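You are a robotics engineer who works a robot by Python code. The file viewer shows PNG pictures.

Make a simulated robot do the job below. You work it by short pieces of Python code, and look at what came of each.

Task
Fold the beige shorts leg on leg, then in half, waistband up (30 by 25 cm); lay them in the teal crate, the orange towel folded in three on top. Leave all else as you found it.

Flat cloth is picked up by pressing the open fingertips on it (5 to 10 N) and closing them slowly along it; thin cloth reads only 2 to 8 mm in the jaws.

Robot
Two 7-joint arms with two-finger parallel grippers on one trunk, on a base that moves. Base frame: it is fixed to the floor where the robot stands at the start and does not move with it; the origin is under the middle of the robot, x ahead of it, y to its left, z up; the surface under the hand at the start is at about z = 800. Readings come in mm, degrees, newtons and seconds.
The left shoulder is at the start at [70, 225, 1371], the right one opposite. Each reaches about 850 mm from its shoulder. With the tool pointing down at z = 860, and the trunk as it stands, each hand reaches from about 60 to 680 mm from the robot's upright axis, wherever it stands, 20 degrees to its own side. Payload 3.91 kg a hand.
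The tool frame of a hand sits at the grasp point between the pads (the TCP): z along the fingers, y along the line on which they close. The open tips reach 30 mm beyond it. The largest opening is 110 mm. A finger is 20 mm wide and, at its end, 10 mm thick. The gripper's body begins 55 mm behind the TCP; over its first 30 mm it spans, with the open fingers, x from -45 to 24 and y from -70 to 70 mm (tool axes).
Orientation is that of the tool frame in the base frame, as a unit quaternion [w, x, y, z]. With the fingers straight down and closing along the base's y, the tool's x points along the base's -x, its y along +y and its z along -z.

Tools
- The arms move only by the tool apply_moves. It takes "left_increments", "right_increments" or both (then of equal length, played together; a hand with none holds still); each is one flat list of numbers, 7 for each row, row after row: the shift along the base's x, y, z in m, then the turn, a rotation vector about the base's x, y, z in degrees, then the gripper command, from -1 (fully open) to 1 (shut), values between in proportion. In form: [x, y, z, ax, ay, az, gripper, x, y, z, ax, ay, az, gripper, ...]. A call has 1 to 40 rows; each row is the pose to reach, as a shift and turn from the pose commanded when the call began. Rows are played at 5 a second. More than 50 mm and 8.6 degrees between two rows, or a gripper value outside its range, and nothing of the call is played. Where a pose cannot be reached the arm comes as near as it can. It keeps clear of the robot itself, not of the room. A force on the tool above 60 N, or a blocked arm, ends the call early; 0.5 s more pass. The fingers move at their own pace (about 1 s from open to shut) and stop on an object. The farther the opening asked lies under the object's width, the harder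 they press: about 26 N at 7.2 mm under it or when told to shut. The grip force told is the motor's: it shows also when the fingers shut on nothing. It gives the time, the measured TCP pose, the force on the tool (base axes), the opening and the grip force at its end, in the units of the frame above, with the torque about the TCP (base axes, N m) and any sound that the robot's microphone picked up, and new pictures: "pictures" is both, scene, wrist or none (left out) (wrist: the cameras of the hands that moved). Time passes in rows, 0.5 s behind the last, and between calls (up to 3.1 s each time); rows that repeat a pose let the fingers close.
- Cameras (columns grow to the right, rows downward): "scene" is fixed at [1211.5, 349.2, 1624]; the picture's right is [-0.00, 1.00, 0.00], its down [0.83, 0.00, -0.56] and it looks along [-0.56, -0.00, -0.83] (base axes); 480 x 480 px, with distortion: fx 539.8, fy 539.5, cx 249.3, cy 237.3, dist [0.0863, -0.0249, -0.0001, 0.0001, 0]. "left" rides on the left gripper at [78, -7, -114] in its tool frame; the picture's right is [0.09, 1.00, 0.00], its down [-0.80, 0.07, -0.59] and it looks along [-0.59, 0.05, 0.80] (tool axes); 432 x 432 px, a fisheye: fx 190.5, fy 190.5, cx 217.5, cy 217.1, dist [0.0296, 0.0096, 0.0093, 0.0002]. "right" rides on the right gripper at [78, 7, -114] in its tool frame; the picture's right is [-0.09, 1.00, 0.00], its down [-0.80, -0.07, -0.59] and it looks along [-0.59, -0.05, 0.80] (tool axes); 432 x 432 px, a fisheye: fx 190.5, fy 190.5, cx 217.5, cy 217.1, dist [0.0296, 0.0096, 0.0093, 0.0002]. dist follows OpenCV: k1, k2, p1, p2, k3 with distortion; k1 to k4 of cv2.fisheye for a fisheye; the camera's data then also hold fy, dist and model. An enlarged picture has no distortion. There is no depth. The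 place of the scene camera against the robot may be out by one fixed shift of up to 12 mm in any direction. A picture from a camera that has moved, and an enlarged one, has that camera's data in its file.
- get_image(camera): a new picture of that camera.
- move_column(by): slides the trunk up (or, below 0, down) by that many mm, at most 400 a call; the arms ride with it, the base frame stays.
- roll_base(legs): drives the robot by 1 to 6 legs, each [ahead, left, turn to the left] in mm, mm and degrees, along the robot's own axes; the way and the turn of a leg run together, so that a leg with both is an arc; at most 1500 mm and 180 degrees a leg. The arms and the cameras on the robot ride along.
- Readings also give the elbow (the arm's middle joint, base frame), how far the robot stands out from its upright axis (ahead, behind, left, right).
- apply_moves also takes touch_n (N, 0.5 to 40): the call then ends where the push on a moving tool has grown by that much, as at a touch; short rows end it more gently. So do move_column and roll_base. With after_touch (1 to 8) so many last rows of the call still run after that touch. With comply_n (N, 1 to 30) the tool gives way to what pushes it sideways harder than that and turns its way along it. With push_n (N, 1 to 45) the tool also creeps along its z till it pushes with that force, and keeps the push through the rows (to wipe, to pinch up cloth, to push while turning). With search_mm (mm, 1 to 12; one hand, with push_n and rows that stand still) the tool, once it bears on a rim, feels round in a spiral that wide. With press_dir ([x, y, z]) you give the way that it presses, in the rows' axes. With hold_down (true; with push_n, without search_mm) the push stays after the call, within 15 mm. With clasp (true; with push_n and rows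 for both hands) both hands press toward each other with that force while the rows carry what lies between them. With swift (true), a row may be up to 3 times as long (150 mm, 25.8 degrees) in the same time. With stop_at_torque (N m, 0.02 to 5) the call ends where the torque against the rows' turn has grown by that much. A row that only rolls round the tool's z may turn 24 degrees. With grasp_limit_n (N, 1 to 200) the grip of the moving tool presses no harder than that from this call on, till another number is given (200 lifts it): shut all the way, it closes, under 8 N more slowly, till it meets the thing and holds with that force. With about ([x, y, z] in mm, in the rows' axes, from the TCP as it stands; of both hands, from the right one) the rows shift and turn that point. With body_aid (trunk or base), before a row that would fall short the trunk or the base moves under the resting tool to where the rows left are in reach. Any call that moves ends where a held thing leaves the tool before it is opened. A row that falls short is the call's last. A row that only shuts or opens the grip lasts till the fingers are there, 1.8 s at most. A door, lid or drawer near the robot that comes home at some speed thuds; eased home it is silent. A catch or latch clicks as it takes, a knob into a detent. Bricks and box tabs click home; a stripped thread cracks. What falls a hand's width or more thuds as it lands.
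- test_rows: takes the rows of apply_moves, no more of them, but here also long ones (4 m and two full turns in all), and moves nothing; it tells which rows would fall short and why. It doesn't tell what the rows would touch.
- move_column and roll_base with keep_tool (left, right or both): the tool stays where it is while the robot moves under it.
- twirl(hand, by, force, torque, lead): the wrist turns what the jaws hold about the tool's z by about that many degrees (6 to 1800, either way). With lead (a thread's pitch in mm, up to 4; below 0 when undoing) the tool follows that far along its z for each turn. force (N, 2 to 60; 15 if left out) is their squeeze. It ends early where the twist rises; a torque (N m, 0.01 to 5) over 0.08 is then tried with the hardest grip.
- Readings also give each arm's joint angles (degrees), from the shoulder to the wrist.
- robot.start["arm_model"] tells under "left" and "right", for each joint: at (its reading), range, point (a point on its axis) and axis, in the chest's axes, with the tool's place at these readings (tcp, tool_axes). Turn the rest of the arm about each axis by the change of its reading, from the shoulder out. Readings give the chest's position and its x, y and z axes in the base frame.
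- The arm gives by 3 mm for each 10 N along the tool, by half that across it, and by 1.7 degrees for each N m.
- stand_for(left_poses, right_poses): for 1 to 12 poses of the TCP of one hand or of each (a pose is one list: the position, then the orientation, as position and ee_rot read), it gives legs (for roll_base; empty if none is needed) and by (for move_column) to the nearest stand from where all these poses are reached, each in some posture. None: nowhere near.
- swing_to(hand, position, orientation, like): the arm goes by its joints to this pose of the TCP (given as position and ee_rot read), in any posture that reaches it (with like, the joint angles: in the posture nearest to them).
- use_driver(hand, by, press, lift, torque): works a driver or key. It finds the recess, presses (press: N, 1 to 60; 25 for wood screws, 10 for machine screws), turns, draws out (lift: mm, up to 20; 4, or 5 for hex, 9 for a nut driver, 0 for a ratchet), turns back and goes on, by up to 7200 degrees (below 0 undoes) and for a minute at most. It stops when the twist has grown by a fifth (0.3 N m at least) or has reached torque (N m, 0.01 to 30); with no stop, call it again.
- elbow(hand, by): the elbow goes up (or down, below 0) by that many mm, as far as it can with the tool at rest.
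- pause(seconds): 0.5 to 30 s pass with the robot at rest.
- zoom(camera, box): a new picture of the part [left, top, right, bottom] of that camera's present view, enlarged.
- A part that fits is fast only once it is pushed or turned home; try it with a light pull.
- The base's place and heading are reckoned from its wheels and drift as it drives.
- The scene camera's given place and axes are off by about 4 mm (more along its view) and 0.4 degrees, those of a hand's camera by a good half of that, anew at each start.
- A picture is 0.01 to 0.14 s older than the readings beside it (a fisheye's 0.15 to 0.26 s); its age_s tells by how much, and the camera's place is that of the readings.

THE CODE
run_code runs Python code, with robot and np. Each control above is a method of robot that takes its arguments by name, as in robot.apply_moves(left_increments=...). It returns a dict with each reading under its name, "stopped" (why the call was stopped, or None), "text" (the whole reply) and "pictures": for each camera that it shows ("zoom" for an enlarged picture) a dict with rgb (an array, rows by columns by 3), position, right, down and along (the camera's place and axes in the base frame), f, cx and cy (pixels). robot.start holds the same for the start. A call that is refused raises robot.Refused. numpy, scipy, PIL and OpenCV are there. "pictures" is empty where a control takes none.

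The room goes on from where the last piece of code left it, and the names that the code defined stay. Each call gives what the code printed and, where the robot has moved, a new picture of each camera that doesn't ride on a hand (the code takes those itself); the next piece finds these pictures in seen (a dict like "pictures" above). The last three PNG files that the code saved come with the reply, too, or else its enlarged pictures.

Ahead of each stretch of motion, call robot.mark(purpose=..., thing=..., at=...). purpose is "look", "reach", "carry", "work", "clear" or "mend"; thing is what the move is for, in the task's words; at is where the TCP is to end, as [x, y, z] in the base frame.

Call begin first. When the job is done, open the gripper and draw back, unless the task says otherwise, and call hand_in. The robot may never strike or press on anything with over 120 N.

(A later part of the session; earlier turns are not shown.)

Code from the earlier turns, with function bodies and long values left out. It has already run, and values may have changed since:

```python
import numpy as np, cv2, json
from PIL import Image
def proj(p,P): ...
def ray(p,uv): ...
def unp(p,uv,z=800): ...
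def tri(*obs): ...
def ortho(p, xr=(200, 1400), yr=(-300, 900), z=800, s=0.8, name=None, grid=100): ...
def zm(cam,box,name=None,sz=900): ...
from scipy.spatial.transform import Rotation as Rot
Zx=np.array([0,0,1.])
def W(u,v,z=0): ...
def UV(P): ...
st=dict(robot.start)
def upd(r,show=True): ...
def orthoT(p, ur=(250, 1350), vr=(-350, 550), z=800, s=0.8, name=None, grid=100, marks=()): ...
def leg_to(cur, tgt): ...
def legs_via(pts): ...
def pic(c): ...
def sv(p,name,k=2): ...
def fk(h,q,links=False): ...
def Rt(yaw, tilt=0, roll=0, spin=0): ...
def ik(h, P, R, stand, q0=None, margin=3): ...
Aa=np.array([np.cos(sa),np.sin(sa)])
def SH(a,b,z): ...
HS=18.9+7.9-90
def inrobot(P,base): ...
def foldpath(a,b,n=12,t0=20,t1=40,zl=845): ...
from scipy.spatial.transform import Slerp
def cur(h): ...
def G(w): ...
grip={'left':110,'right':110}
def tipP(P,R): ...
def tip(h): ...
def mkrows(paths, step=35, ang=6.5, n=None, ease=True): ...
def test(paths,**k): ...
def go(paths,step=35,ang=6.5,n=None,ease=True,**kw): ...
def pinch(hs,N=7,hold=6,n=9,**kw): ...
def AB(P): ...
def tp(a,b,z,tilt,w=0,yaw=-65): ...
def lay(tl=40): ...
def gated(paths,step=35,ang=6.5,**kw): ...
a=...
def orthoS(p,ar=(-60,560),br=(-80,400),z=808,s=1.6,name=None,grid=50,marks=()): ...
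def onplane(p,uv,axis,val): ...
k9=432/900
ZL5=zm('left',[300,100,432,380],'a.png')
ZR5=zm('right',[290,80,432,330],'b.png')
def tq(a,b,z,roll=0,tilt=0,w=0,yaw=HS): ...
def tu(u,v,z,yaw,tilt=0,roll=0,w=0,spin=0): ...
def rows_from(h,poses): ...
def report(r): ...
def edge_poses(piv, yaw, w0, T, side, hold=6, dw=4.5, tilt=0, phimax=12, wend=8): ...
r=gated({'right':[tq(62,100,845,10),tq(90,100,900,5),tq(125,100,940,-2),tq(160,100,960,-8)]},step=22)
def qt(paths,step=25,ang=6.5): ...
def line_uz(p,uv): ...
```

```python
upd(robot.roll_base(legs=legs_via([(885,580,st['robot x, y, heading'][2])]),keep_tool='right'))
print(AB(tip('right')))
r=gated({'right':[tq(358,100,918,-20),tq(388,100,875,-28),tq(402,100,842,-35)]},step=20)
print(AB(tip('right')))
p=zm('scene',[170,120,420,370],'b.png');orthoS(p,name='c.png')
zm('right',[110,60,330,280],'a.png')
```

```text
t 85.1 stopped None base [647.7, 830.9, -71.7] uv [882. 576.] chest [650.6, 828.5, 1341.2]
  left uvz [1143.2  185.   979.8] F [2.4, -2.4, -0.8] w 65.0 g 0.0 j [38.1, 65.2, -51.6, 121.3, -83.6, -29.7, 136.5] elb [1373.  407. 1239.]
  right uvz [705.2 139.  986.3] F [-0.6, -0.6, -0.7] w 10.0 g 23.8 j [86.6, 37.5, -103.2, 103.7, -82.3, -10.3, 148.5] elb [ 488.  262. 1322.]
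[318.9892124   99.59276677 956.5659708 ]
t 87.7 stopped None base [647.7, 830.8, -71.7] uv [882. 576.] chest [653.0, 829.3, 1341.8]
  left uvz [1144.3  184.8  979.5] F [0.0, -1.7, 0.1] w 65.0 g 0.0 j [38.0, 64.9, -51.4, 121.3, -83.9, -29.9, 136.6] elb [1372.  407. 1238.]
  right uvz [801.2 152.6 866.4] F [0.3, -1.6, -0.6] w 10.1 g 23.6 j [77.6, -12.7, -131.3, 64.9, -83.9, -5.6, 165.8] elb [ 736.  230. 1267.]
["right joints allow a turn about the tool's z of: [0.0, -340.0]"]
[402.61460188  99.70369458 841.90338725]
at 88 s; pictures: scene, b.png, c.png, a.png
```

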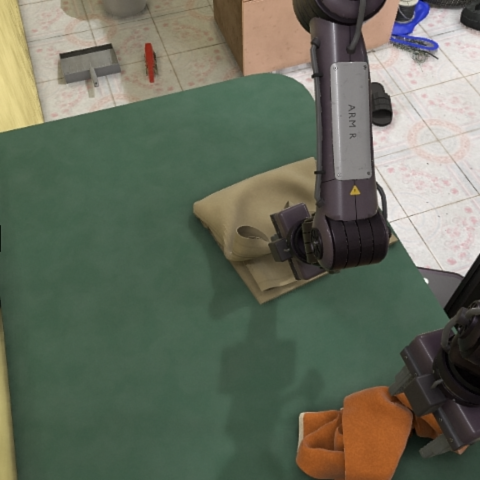

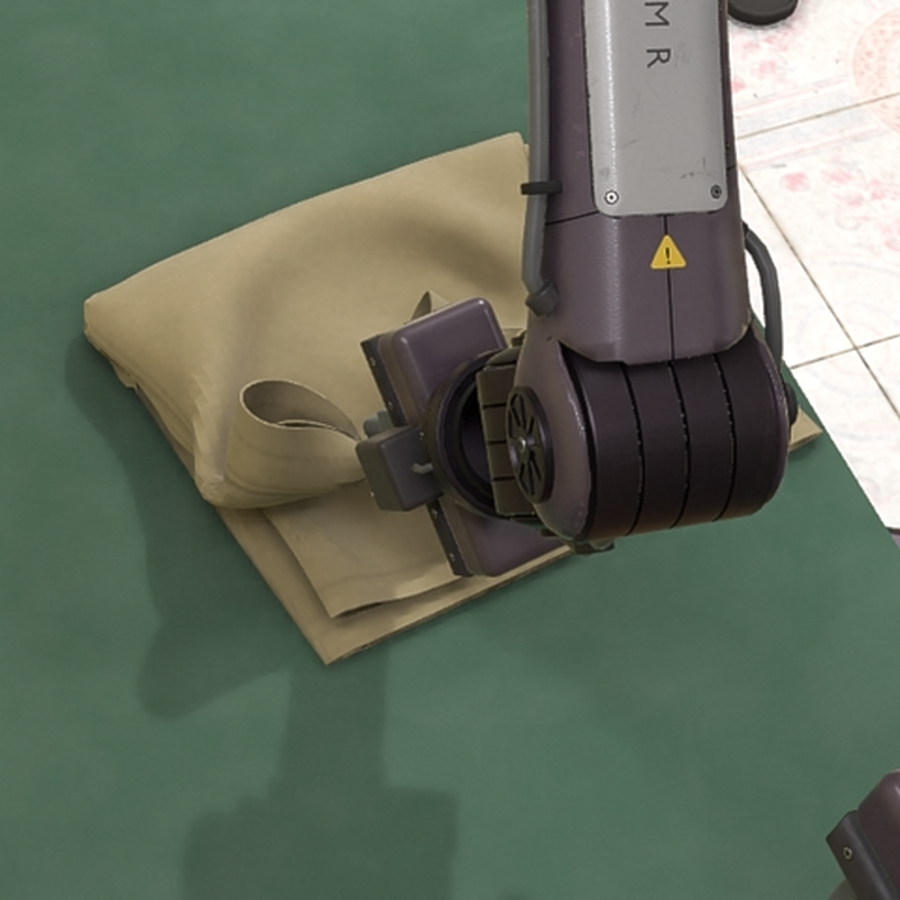

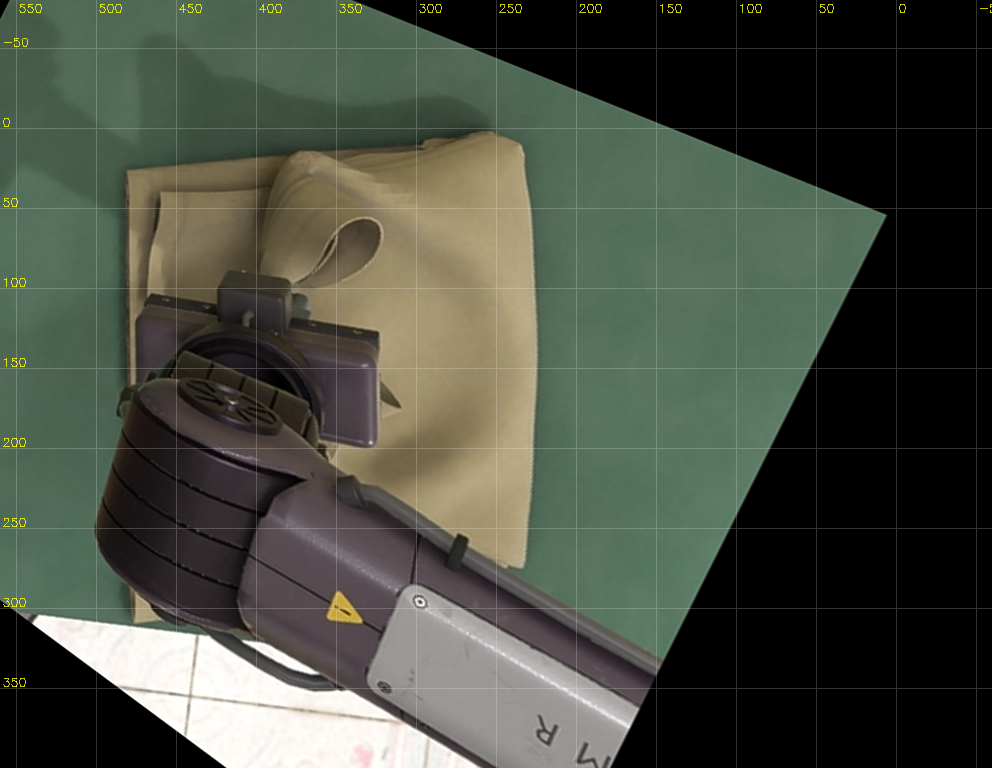

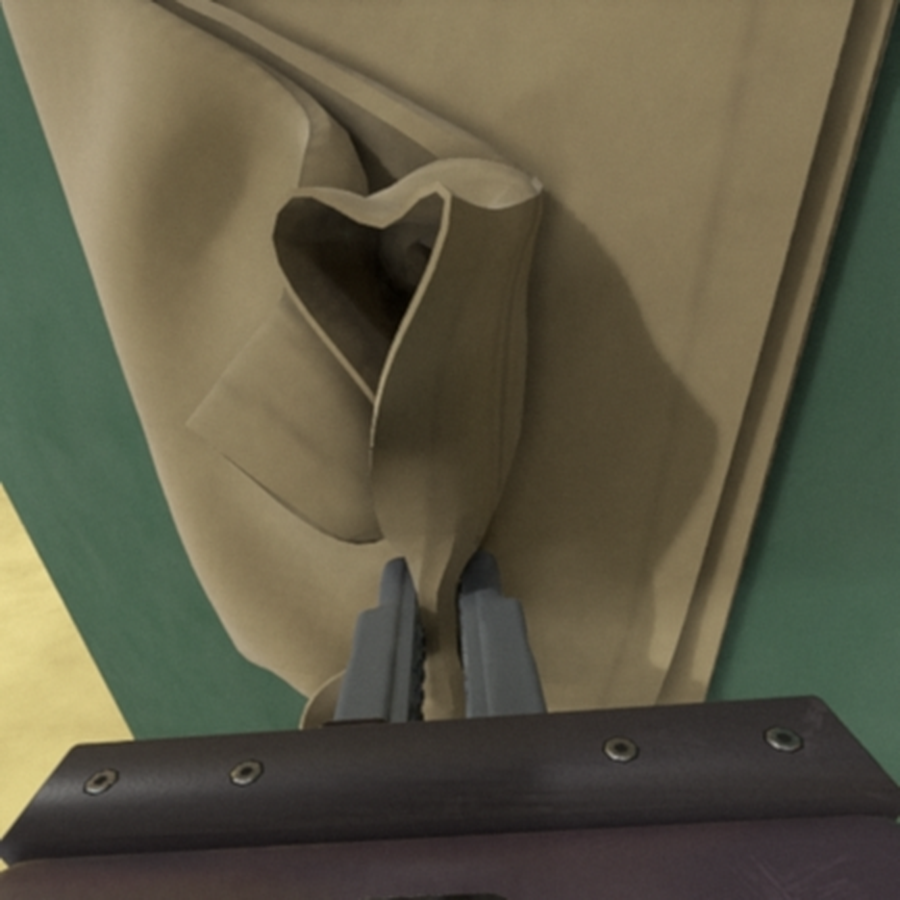

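```python
print(AB(tip('right')))
robot.mark(purpose='work',thing='beige shorts, lay the waistband flat',at=[float(x) for x in tq(480,100,900,-5)[0]])
ps=[tq(408,100,838,-33,0,0),tq(420,100,838,-30,0,24),tq(445,100,836,-22,0,36),tq(482,100,836,-12,0,40),tq(495,100,900,-5,0,50)]
r=gated({'right':ps},step=16)
p=zm('scene',[170,120,420,370],'b.png');orthoS(p,name='c.png')
sv(pic('right'),'a.png')
```

```text
[402.61460188  99.70369458 841.90338725]
t 90.7 stopped None base [647.7, 830.8, -71.7] uv [882. 576.] chest [652.1, 828.7, 1337.8]
  left uvz [1144.1  184.6  979.8] F [1.7, -0.8, -0.7] w 65.0 g 0.0 j [38.4, 65.1, -51.1, 121.7, -84.6, -29.4, 137.1] elb [1373.  406. 1236.]
  right uvz [878.  163.5 930.3] F [-0.2, -1.3, 1.4] w 50.2 g 0.0 j [88.0, 5.8, -115.2, 89.9, -69.0, -3.1, 166.0] elb [ 643.  210. 1319.]
["right joints allow a turn about the tool's z of: [10.0, -360.0]"]
at 91 s; pictures: scene, b.png, c.png, a.png
```

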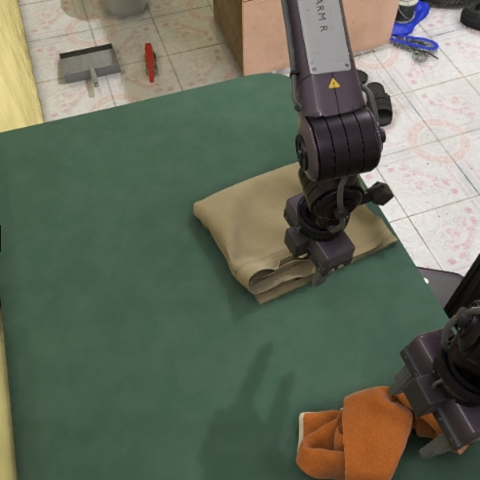

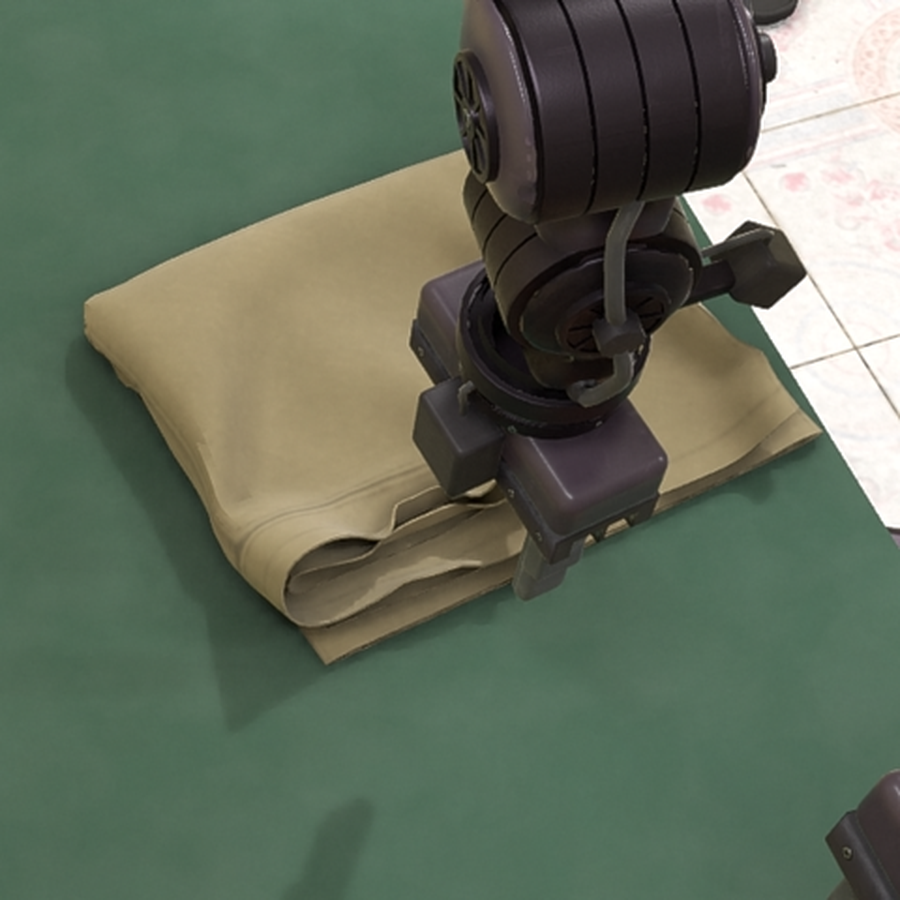

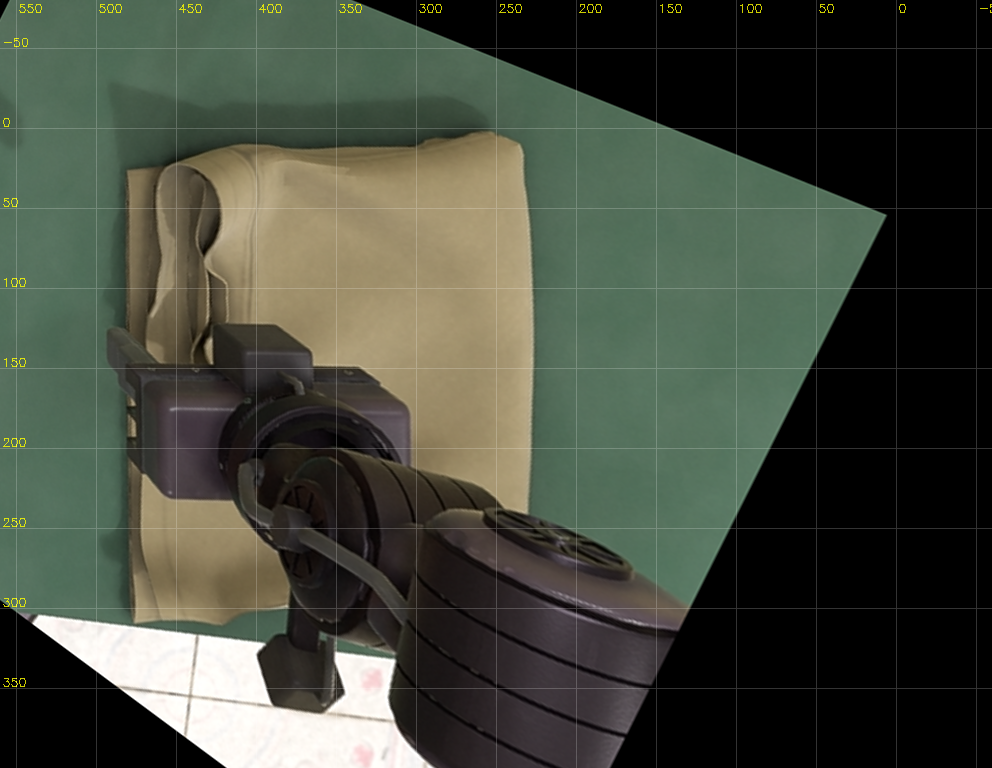

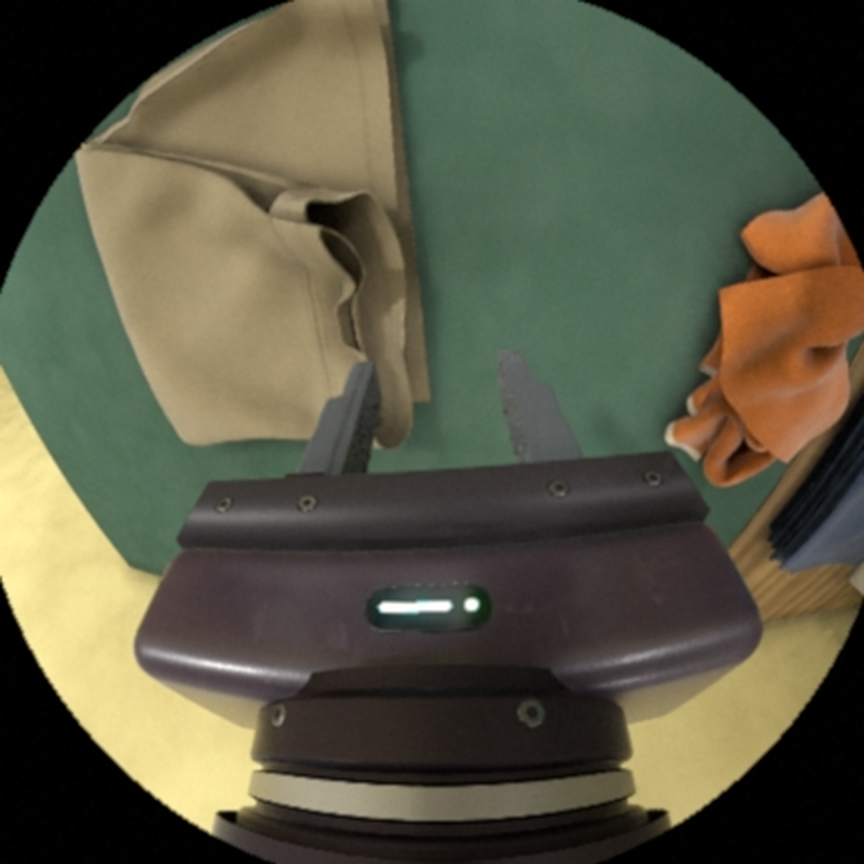

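```python
r=robot.pause(seconds=0.5) if False else None
R8=pic('right')
zm('right',[110,70,240,230],'a.png')
orthoS(R8,ar=(180,520),br=(-30,330),s=2.5,name='b.png',z=820)
L8=pic('left');sv(L8,'c.png')
```

```text
at 91 s; pictures: a.png, b.png, c.png
```

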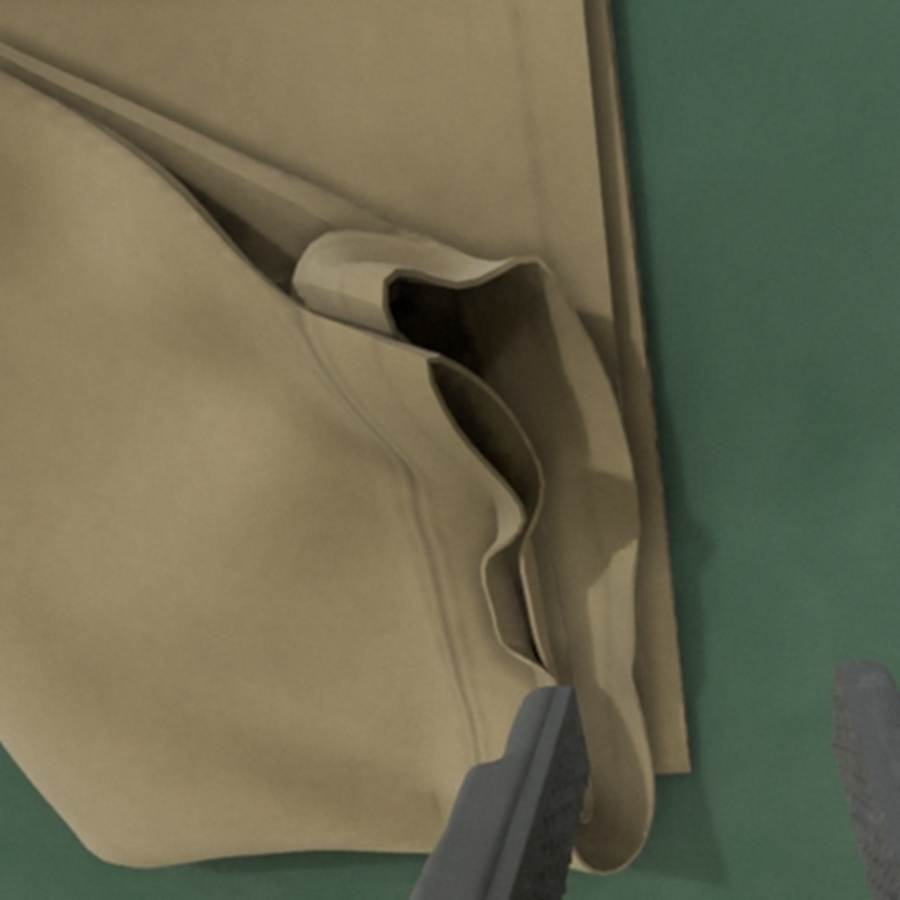

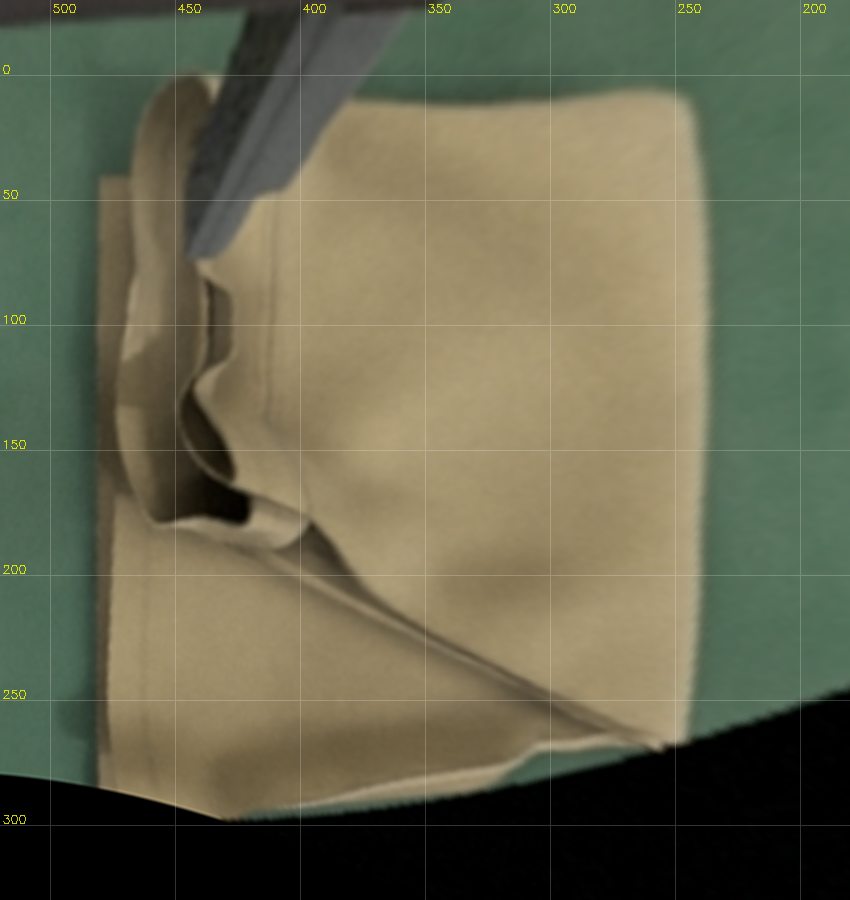

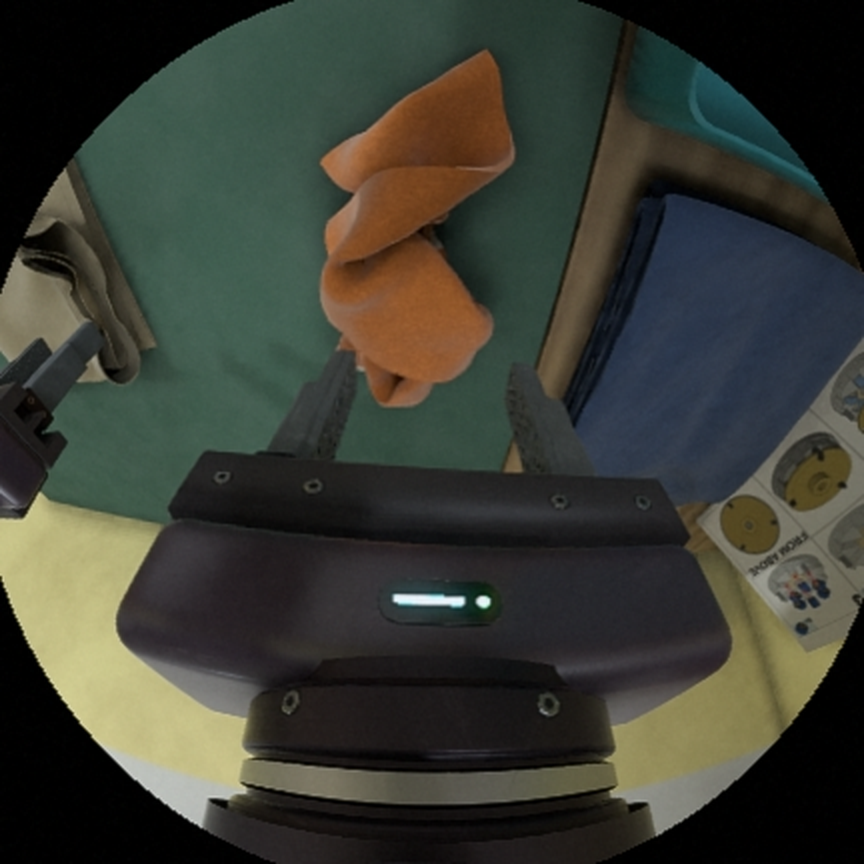

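```python
ZC=zm('left',[290,0,432,140],'a.png')
orthoT(ZC,ur=(1150,1750),vr=(150,750),z=885,s=1.4,grid=50,name='b.png')
nat={'left':[20,15,10,85,0,-95,0],'right':[20,15,-10,85,0,-95,0]}
for stand in [(900,560,-105,1340),(900,560,-105,1270),(920,540,-115,1300),(882,576,-100,1280),(940,520,-120,1320)]:
    print(stand)
    for h,b in(('left',50),('right',225)):
        for z,rl in((803,8),(1130,0)):
            P,R,_=tq(290 if z<900 else 420,b,z,rl)
            q,e,er,el=ik(h,P,R,stand,nat[h]);print('  ',h,z,f'{e:.0f}/{er:.0f}',q.round(),el.round())
```

```text
(900, 560, -105, 1340)
   left 803 0/0 [ 24.  -7. -25.  59.  25. -91.  42.] [ 931.  289. 1077.]
   left 1130 48/24 [   1.   -0.   -7.  135.    0. -112.   49.] [1030.  358. 1041.]
   right 803 0/0 [ -4.  -7. -18.  91. -11. -93. -13.] [ 708.  604. 1042.]
   right 1130 48/24 [   1.   -2.  -52.  134.   -0. -112.   10.] [ 681.  597. 1041.]
(900, 560, -105, 1270)
   left 803 0/0 [  24.   -4.  -28.   72.   22. -104.   46.] [ 946.  277. 1005.]
   left 1130 66/32 [   4.   -1.   -7.  140.   -0. -112.   49.] [1017.  343.  973.]
   right 803 0/0 [  -4.   -8.  -20.  101.   -7. -104.  -16.] [714. 600. 974.]
   right 1130 66/32 [   4.   -5.  -52.  138.   -0. -112.   10.] [688. 578. 974.]
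(920, 540, -115, 1300)
   left 803 0/0 [  17.    1.  -22.   77.   26. -102.   47.] [ 956.  259. 1019.]
   left 1130 75/27 [  -2.   -0.   -0.  141.   -0. -112.   52.] [1024.  327. 1000.]
   right 803 0/0 [ -1.  -9. -23.  92. -12. -99. -16.] [ 738.  595. 1005.]
   right 1130 58/29 [   3.   -5.  -56.  134.   -0. -112.    4.] [ 718.  594. 1004.]
(882, 576, -100, 1280)
   left 803 0/0 [  26.   -7.  -29.   66.   22. -100.   43.] [ 933.  296. 1023.]
   left 1130 62/31 [   9.   -1.   -9.  134.    0. -112.   46.] [1003.  354.  987.]
   right 803 0/0 [  -5.   -8.  -18.  101.   -6. -102.  -13.] [692. 606. 983.]
   right 1130 63/31 [   4.   -5.  -50.  137.    0. -112.   13.] [668. 574. 984.]
(940, 520, -120, 1320)
   left 803 0/0 [ 14.   1. -21.  77.  29. -99.  48.] [ 962.  243. 1035.]
   left 1130 78/24 [  -6.   -0.    1.  141.   -0. -112.   56.] [1039.  311. 1020.]
   right 803 0/0 [  0.  -9. -23.  88. -15. -97. -18.] [ 759.  587. 1026.]
   right 1130 53/26 [   2.   -3.  -56.  135.   -0. -112.   -1.] [ 742.  606. 1022.]
at 91 s; pictures: a.png, b.png
```

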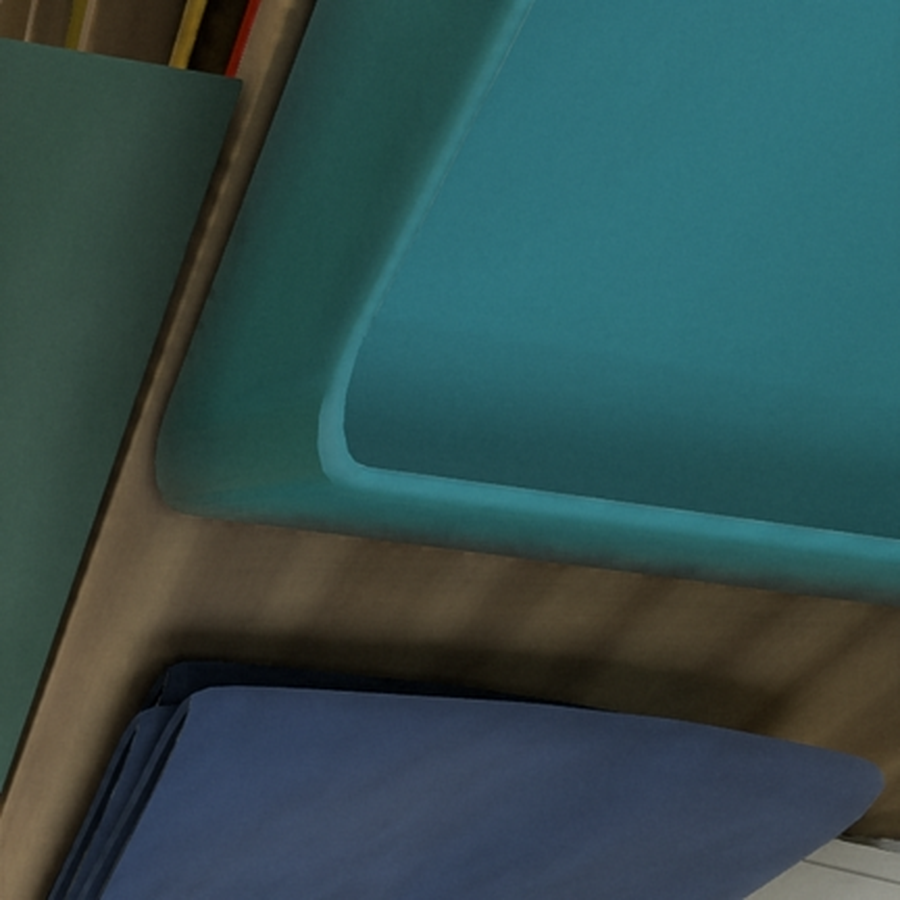

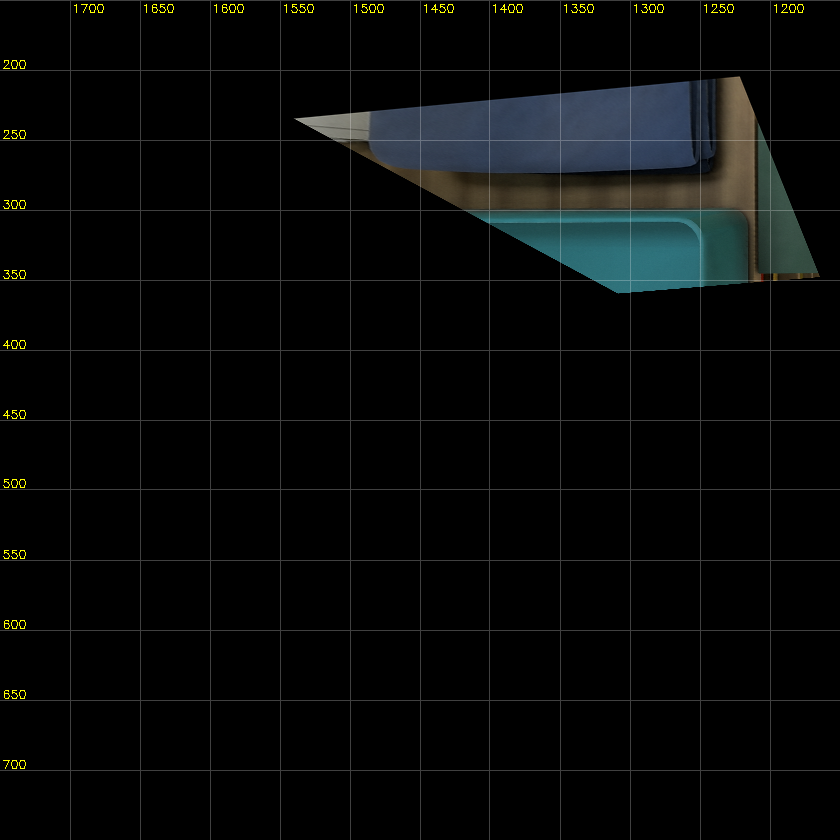

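```python
def chk(h,poses,stand,q0):
    q=q0;o=[]
    for P,R,_ in poses:
        q,e,er,el=ik(h,P,R,stand,q);o.append(f'{e:.0f}/{er:.0f}')
    print('  ',h,' '.join(o),q.round(),el.round());return q
def flip(p): P,R,w=p;return (P,R@np.diag([-1.,-1,1]),w)
stand=(895,560,-105,1340)
qL=chk('left',[flip(tq(265,55,920,7)),flip(tq(290,55,803,15))],stand,[24,0,-25,60,25,-91,-130])
qR=chk('right',[tq(265,222,920,7),tq(290,222,803,15)],stand,nat['right'])
stand=(895,560,-105,1445)
qL=chk('left',[flip(tq(320,55,950,5)),flip(tq(360,55,1030,-10))],stand,qL)
qR=chk('right',[tq(320,222,950,5),tq(360,222,1030,-10)],stand,qR)
HU=18.9
stand=(895,520,HU,1445)
def cr(u,v,z,tilt,side,w=0): return tu(u,v,z,HU,tilt,0,w,spin=-90 if side=='left' else 90)
for h,v,q in(('left',590,qL),('right',423,qR)):
    for ps in ([cr(1320,v,1095,25,h)],[cr(1295,v,1000,15,h)],[cr(1410,v,915,5,h)],[cr(1510,v,815,0,h)],[cr(1510,v,815,-10,h)]): q=chk(h,ps,stand,q)
stand=(950,520,HU,1340)
for h,v,q in(('left',590,qL),('right',423,qR)):
    for ps in ([cr(1295,v,1000,25,h)],[cr(1410,v,915,5,h)],[cr(1510,v,815,0,h)],[cr(1510,v,815,-10,h)]): q=chk(h,ps,stand,q)
```

```text
left 0/0 0/0 [  28.   -7.  -28.   53.   20.  -95. -131.] [ 915.  275. 1087.]
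   right 0/0 0/0 [ -3. -13. -11.  88.  -6. -95. -24.] [ 725.  584. 1048.]
   left 0/0 0/0 [   1.   -2.  -13.  108.   21. -102. -146.] [1014.  361. 1147.]
   right 0/0 0/0 [   7.    5.  -53.  109.   -4. -111.   15.] [ 633.  592. 1148.]
   left 0/0 [ 12.  26. -54. 125.  35. -98. -67.] [1038.  861. 1179.]
   left 0/0 [ -1.  17. -45. 114.  33. -92. -76.] [ 979.  819. 1155.]
   left 0/0 [ 13.  -6. -22.  74.  18. -84. -85.] [1054.  707. 1160.]
   left 24/5 [ 48. -12. -10.   7.   0. -51. -74.] [1198.  678. 1265.]
   left 42/9 [ 49. -12.  -7.   7.   0. -58. -77.] [1202.  681. 1270.]
   right 0/0 [ -5.  11. -23. 128. -25. -97. -40.] [ 957.  244. 1149.]
   right 0/0 [ -9.  11. -23. 117. -25. -90. -40.] [ 937.  246. 1150.]
   right 0/0 [ 14.  -0. -16.  76. -25. -84. -49.] [1059.  299. 1159.]
   right 21/4 [ 48. -10.  -9.   7.   0. -52. -77.] [1200.  349. 1264.]
   right 39/9 [ 49. -10.  -6.   7.   0. -58. -79.] [1204.  346. 1269.]
   left 0/0 [   9.   36.  -60.  139.   17. -100.  -41.] [1072.  906. 1093.]
   left 0/0 [   7.    2.  -28.  102.   12. -103.  -74.] [1078.  743. 1045.]
   left 0/0 [ 26.  -9. -16.  58.   6. -86. -78.] [1168.  693. 1083.]
   left 0/0 [ 36. -11. -11.  43.   4. -90. -79.] [1209.  681. 1114.]
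   right 0/0 [-12.  25. -32. 141. -19. -98. -32.] [ 979.  178. 1066.]
   right 0/0 [   4.   -4.  -14.  103.  -19. -104.  -57.] [1061.  321. 1043.]
   right 0/0 [ 26.  -5. -12.  60. -15. -86. -61.] [1169.  323. 1080.]
   right 0/0 [ 35.  -8.  -8.  45. -15. -90. -64.] [1209.  337. 1109.]
at 91 s; pictures: none, as the robot has not moved
```

```python
def quat(R): x,y,z,w=Rot.from_matrix(R).as_quat();return [float(w),float(x),float(y),float(z)]
def standnow(): b=st['robot x, y, heading'];uv=UV(b[:2]);return (uv[0],uv[1],b[2],st['chest position'][2])
def swing(h,pose,q0):
    P,R,_=pose;q,e,er,el=ik(h,P,R,standnow(),q0);print('like',q.round(),round(e),round(er))
    r=robot.swing_to(hand=h,position=[float(x) for x in P],orientation=quat(R),like=[float(x) for x in q]);report(r);return r
pR=tq(265,222,930,7,0,66);pL=flip(tq(265,55,930,7,0,66))
robot.mark(purpose='reach',thing='folded shorts, fold edge',at=[float(x) for x in tq(265,222,803,7)[0]])
upd(robot.roll_base(legs=legs_via([(895,560,-105)])))
swing('right',pR,[-3,-13,-11,88,-6,-95,-24])
swing('left',pL,[28,-7,-28,53,20,-95,-131])
a=orthoS(pic('left'),ar=(180,520),br=(-50,330),s=2.2,z=815);b=orthoS(pic('right'),ar=(180,520),br=(-50,330),s=2.2,z=815)
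Image.fromarray(np.hstack([a,b])).save('a.png')
```

```text
t 93.2 stopped None base [665.8, 821.4, -104.8] uv [896. 561.] chest [666.6, 816.0, 1337.8]
  left uvz [898.1  89.7 979.5] F [-0.3, -2.9, 1.0] w 65.0 g 0.0 j [38.4, 65.0, -51.2, 121.6, -84.6, -29.4, 137.1] elb [1211.  150. 1235.]
  right uvz [664.3 217.9 929.9] F [0.1, 1.2, 0.4] w 50.2 g 0.1 j [88.0, 5.8, -115.2, 89.9, -69.0, -3.1, 166.0] elb [ 494.  386. 1319.]
like [   1.   -7.  -21.  107.   -0. -112.  -20.] 2 1
Traceback (most recent call last):
  File "code38", line 9, in <module>
    swing('right',pR,[-3,-13,-11,88,-6,-95,-24])
    ~~~~~^^^^^^^^^^^^^^^^^^^^^^^^^^^^^^^^^^^^^^^
  File "code38", line 5, in swing
    r=robot.swing_to(hand=h,position=[float(x) for x in P],orientation=quat(R),like=[float(x) for x in q]);report(r);return r
Refused: it found no way there; nothing moved
at 93 s; pictures: scene
```

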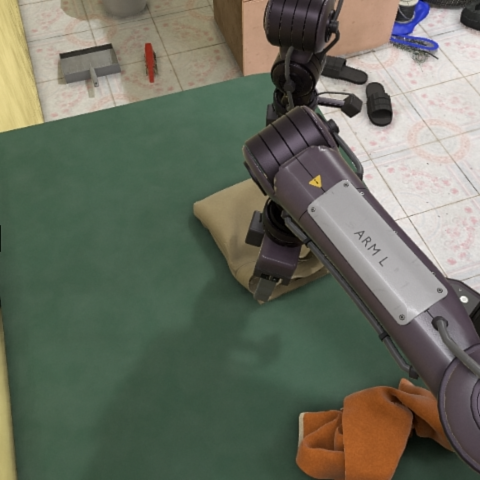

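```python
def mid(p,q,t=0.5):
    return (p[0]*(1-t)+q[0]*t,Slerp([0,1],Rot.from_matrix([p[1],q[1]]))(t).as_matrix(),p[2]*(1-t)+q[2]*t)
pR=tq(265,222,890,7,0,66);pL=flip(tq(265,55,890,7,0,66))
print(np.degrees(Rot.from_matrix(pL[1]@cur('left')[1].T).as_rotvec()))
print(qt({'right':[pR],'left':[pL]},35,8))
print(qt({'right':[pR,tq(290,222,803,15)],'left':[pL,flip(tq(290,55,803,15))]},60,12))
print(qt({'right':[pR,tq(290,222,803,15),tq(350,222,990,-5)],'left':[pL,flip(tq(290,55,803,15)),flip(tq(350,55,990,-5))]},60,12))
```

```text
[  10.37926865  -12.07443449 -138.80349222]
OK
OK
OK
at 93 s; pictures: scene
```

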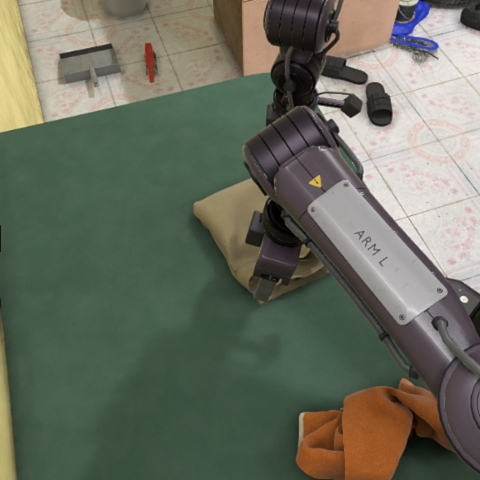

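```python
r=gated({'right':[pR],'left':[pL]},35,7)
L9=pic('left');R9=pic('right')
a=orthoS(L9,ar=(180,520),br=(-50,330),s=2.2,z=815);b=orthoS(R9,ar=(180,520),br=(-50,330),s=2.2,z=815)
Image.fromarray(np.hstack([a,b])).save('a.png')
Image.fromarray(np.hstack([L9['rgb'],R9['rgb']])).resize((1600,800),Image.LANCZOS).save('b.png')
```

```text
t 99.1 stopped None base [665.8, 821.4, -104.9] uv [896. 561.] chest [664.4, 815.3, 1337.9]
  left uvz [650.8  86.4 919.1] F [0.6, -1.3, 0.3] w 65.0 g 0.0 j [85.0, 3.9, -116.2, 59.2, -71.2, 9.5, 8.9] elb [ 881.  129. 1303.]
  right uvz [627.1 251.3 919.7] F [-0.3, -0.3, 2.0] w 65.2 g 0.1 j [90.6, 20.3, -121.0, 98.9, -55.2, 1.3, 125.7] elb [ 437.  438. 1331.]
["left joints allow a turn about the tool's z of: [200.0, -170.0]", "right joints allow a turn about the tool's z of: [50.0, -310.0]"]
at 99 s; pictures: scene, a.png, b.png
```

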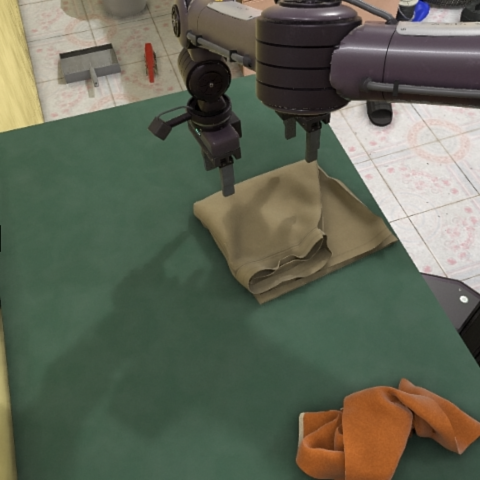

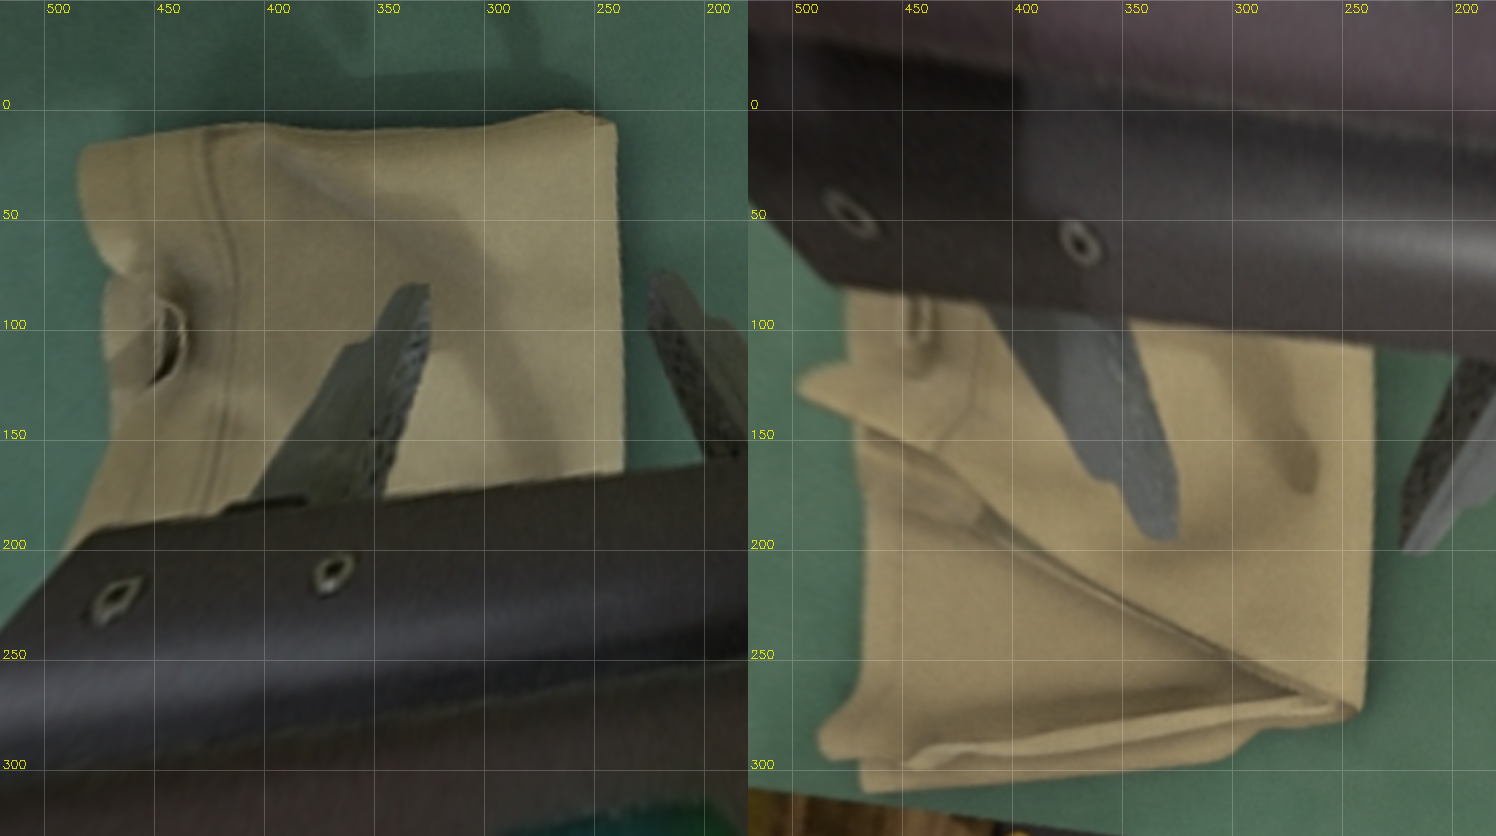

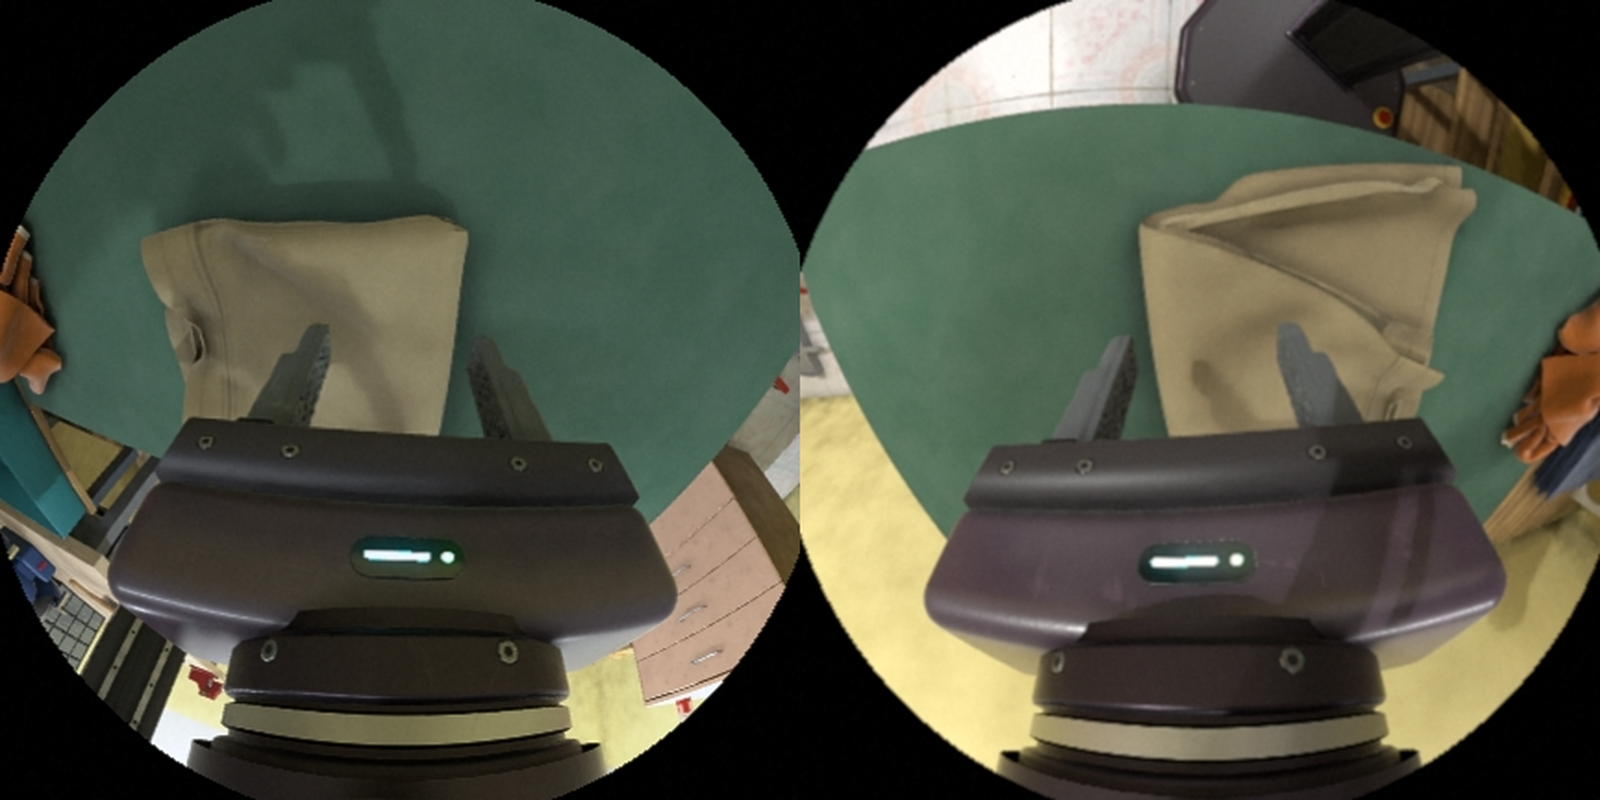

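```python
psR=edge_poses(SH(297,222,819),HS,65,10.5,+1,hold=7,phimax=16,wend=17)
psL=[flip(p) for p in edge_poses(SH(297,55,819),HS,65,10.5,+1,hold=7,phimax=16,wend=17)]
r=gated({'right':[psR[0]],'left':[psL[0]]},step=20)
if r:
    robot.mark(purpose='work',thing='folded shorts, grip the fold edge',at=[float(x) for x in psR[-1][0]-9*Zx])
    r=robot.apply_moves(right_increments=rows_from('right',psR),left_increments=rows_from('left',psL),push_n=8);grip['right']=0;grip['left']=0;report(r)
    print(AB(tip('right')),AB(tip('left')))
a=zm('left',[130,80,300,250]);b=zm('right',[130,80,300,250])
Image.fromarray(np.hstack([a['rgb'],b['rgb']])).resize((1500,750),Image.LANCZOS).save('a.png')
zm('scene',[170,120,420,370],'b.png')
```

```text
t 100.7 stopped None base [665.8, 821.4, -104.9] uv [896. 561.] chest [664.1, 815.5, 1337.0]
  left uvz [648.8  86.2 844.7] F [-0.4, -2.7, 1.2] w 65.0 g 0.0 j [75.3, -4.0, -121.6, 41.8, -66.2, 12.0, 3.5] elb [ 855.  162. 1252.]
  right uvz [627.1 252.2 843.8] F [0.4, 0.8, 2.3] w 65.2 g 0.1 j [81.8, 16.1, -125.2, 88.1, -48.6, -0.1, 120.3] elb [ 454.  426. 1284.]
["left joints allow a turn about the tool's z of: [190.0, -310.0]", "right joints allow a turn about the tool's z of: [70.0, -300.0]"]
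t 105.9 stopped None base [665.8, 821.4, -104.9] uv [896. 561.] chest [663.0, 816.6, 1337.0]
  left uvz [666.4  89.7 839.6] F [-3.6, -1.1, 7.1] w 13.7 g 24.7 j [70.8, -13.9, -129.6, 24.5, -73.7, 21.0, -3.2] elb [ 824.  204. 1231.]
  right uvz [645.1 252.6 838.5] F [-3.6, -3.8, 8.3] w 10.0 g 23.9 j [78.7, 18.2, -123.0, 86.0, -45.3, 5.6, 116.2] elb [ 448.  436. 1270.]
[]
[287.33242458 220.05760008 809.67675286] [286.09402645  56.02192461 810.79346703]
at 107 s; pictures: scene, a.png, b.png
```

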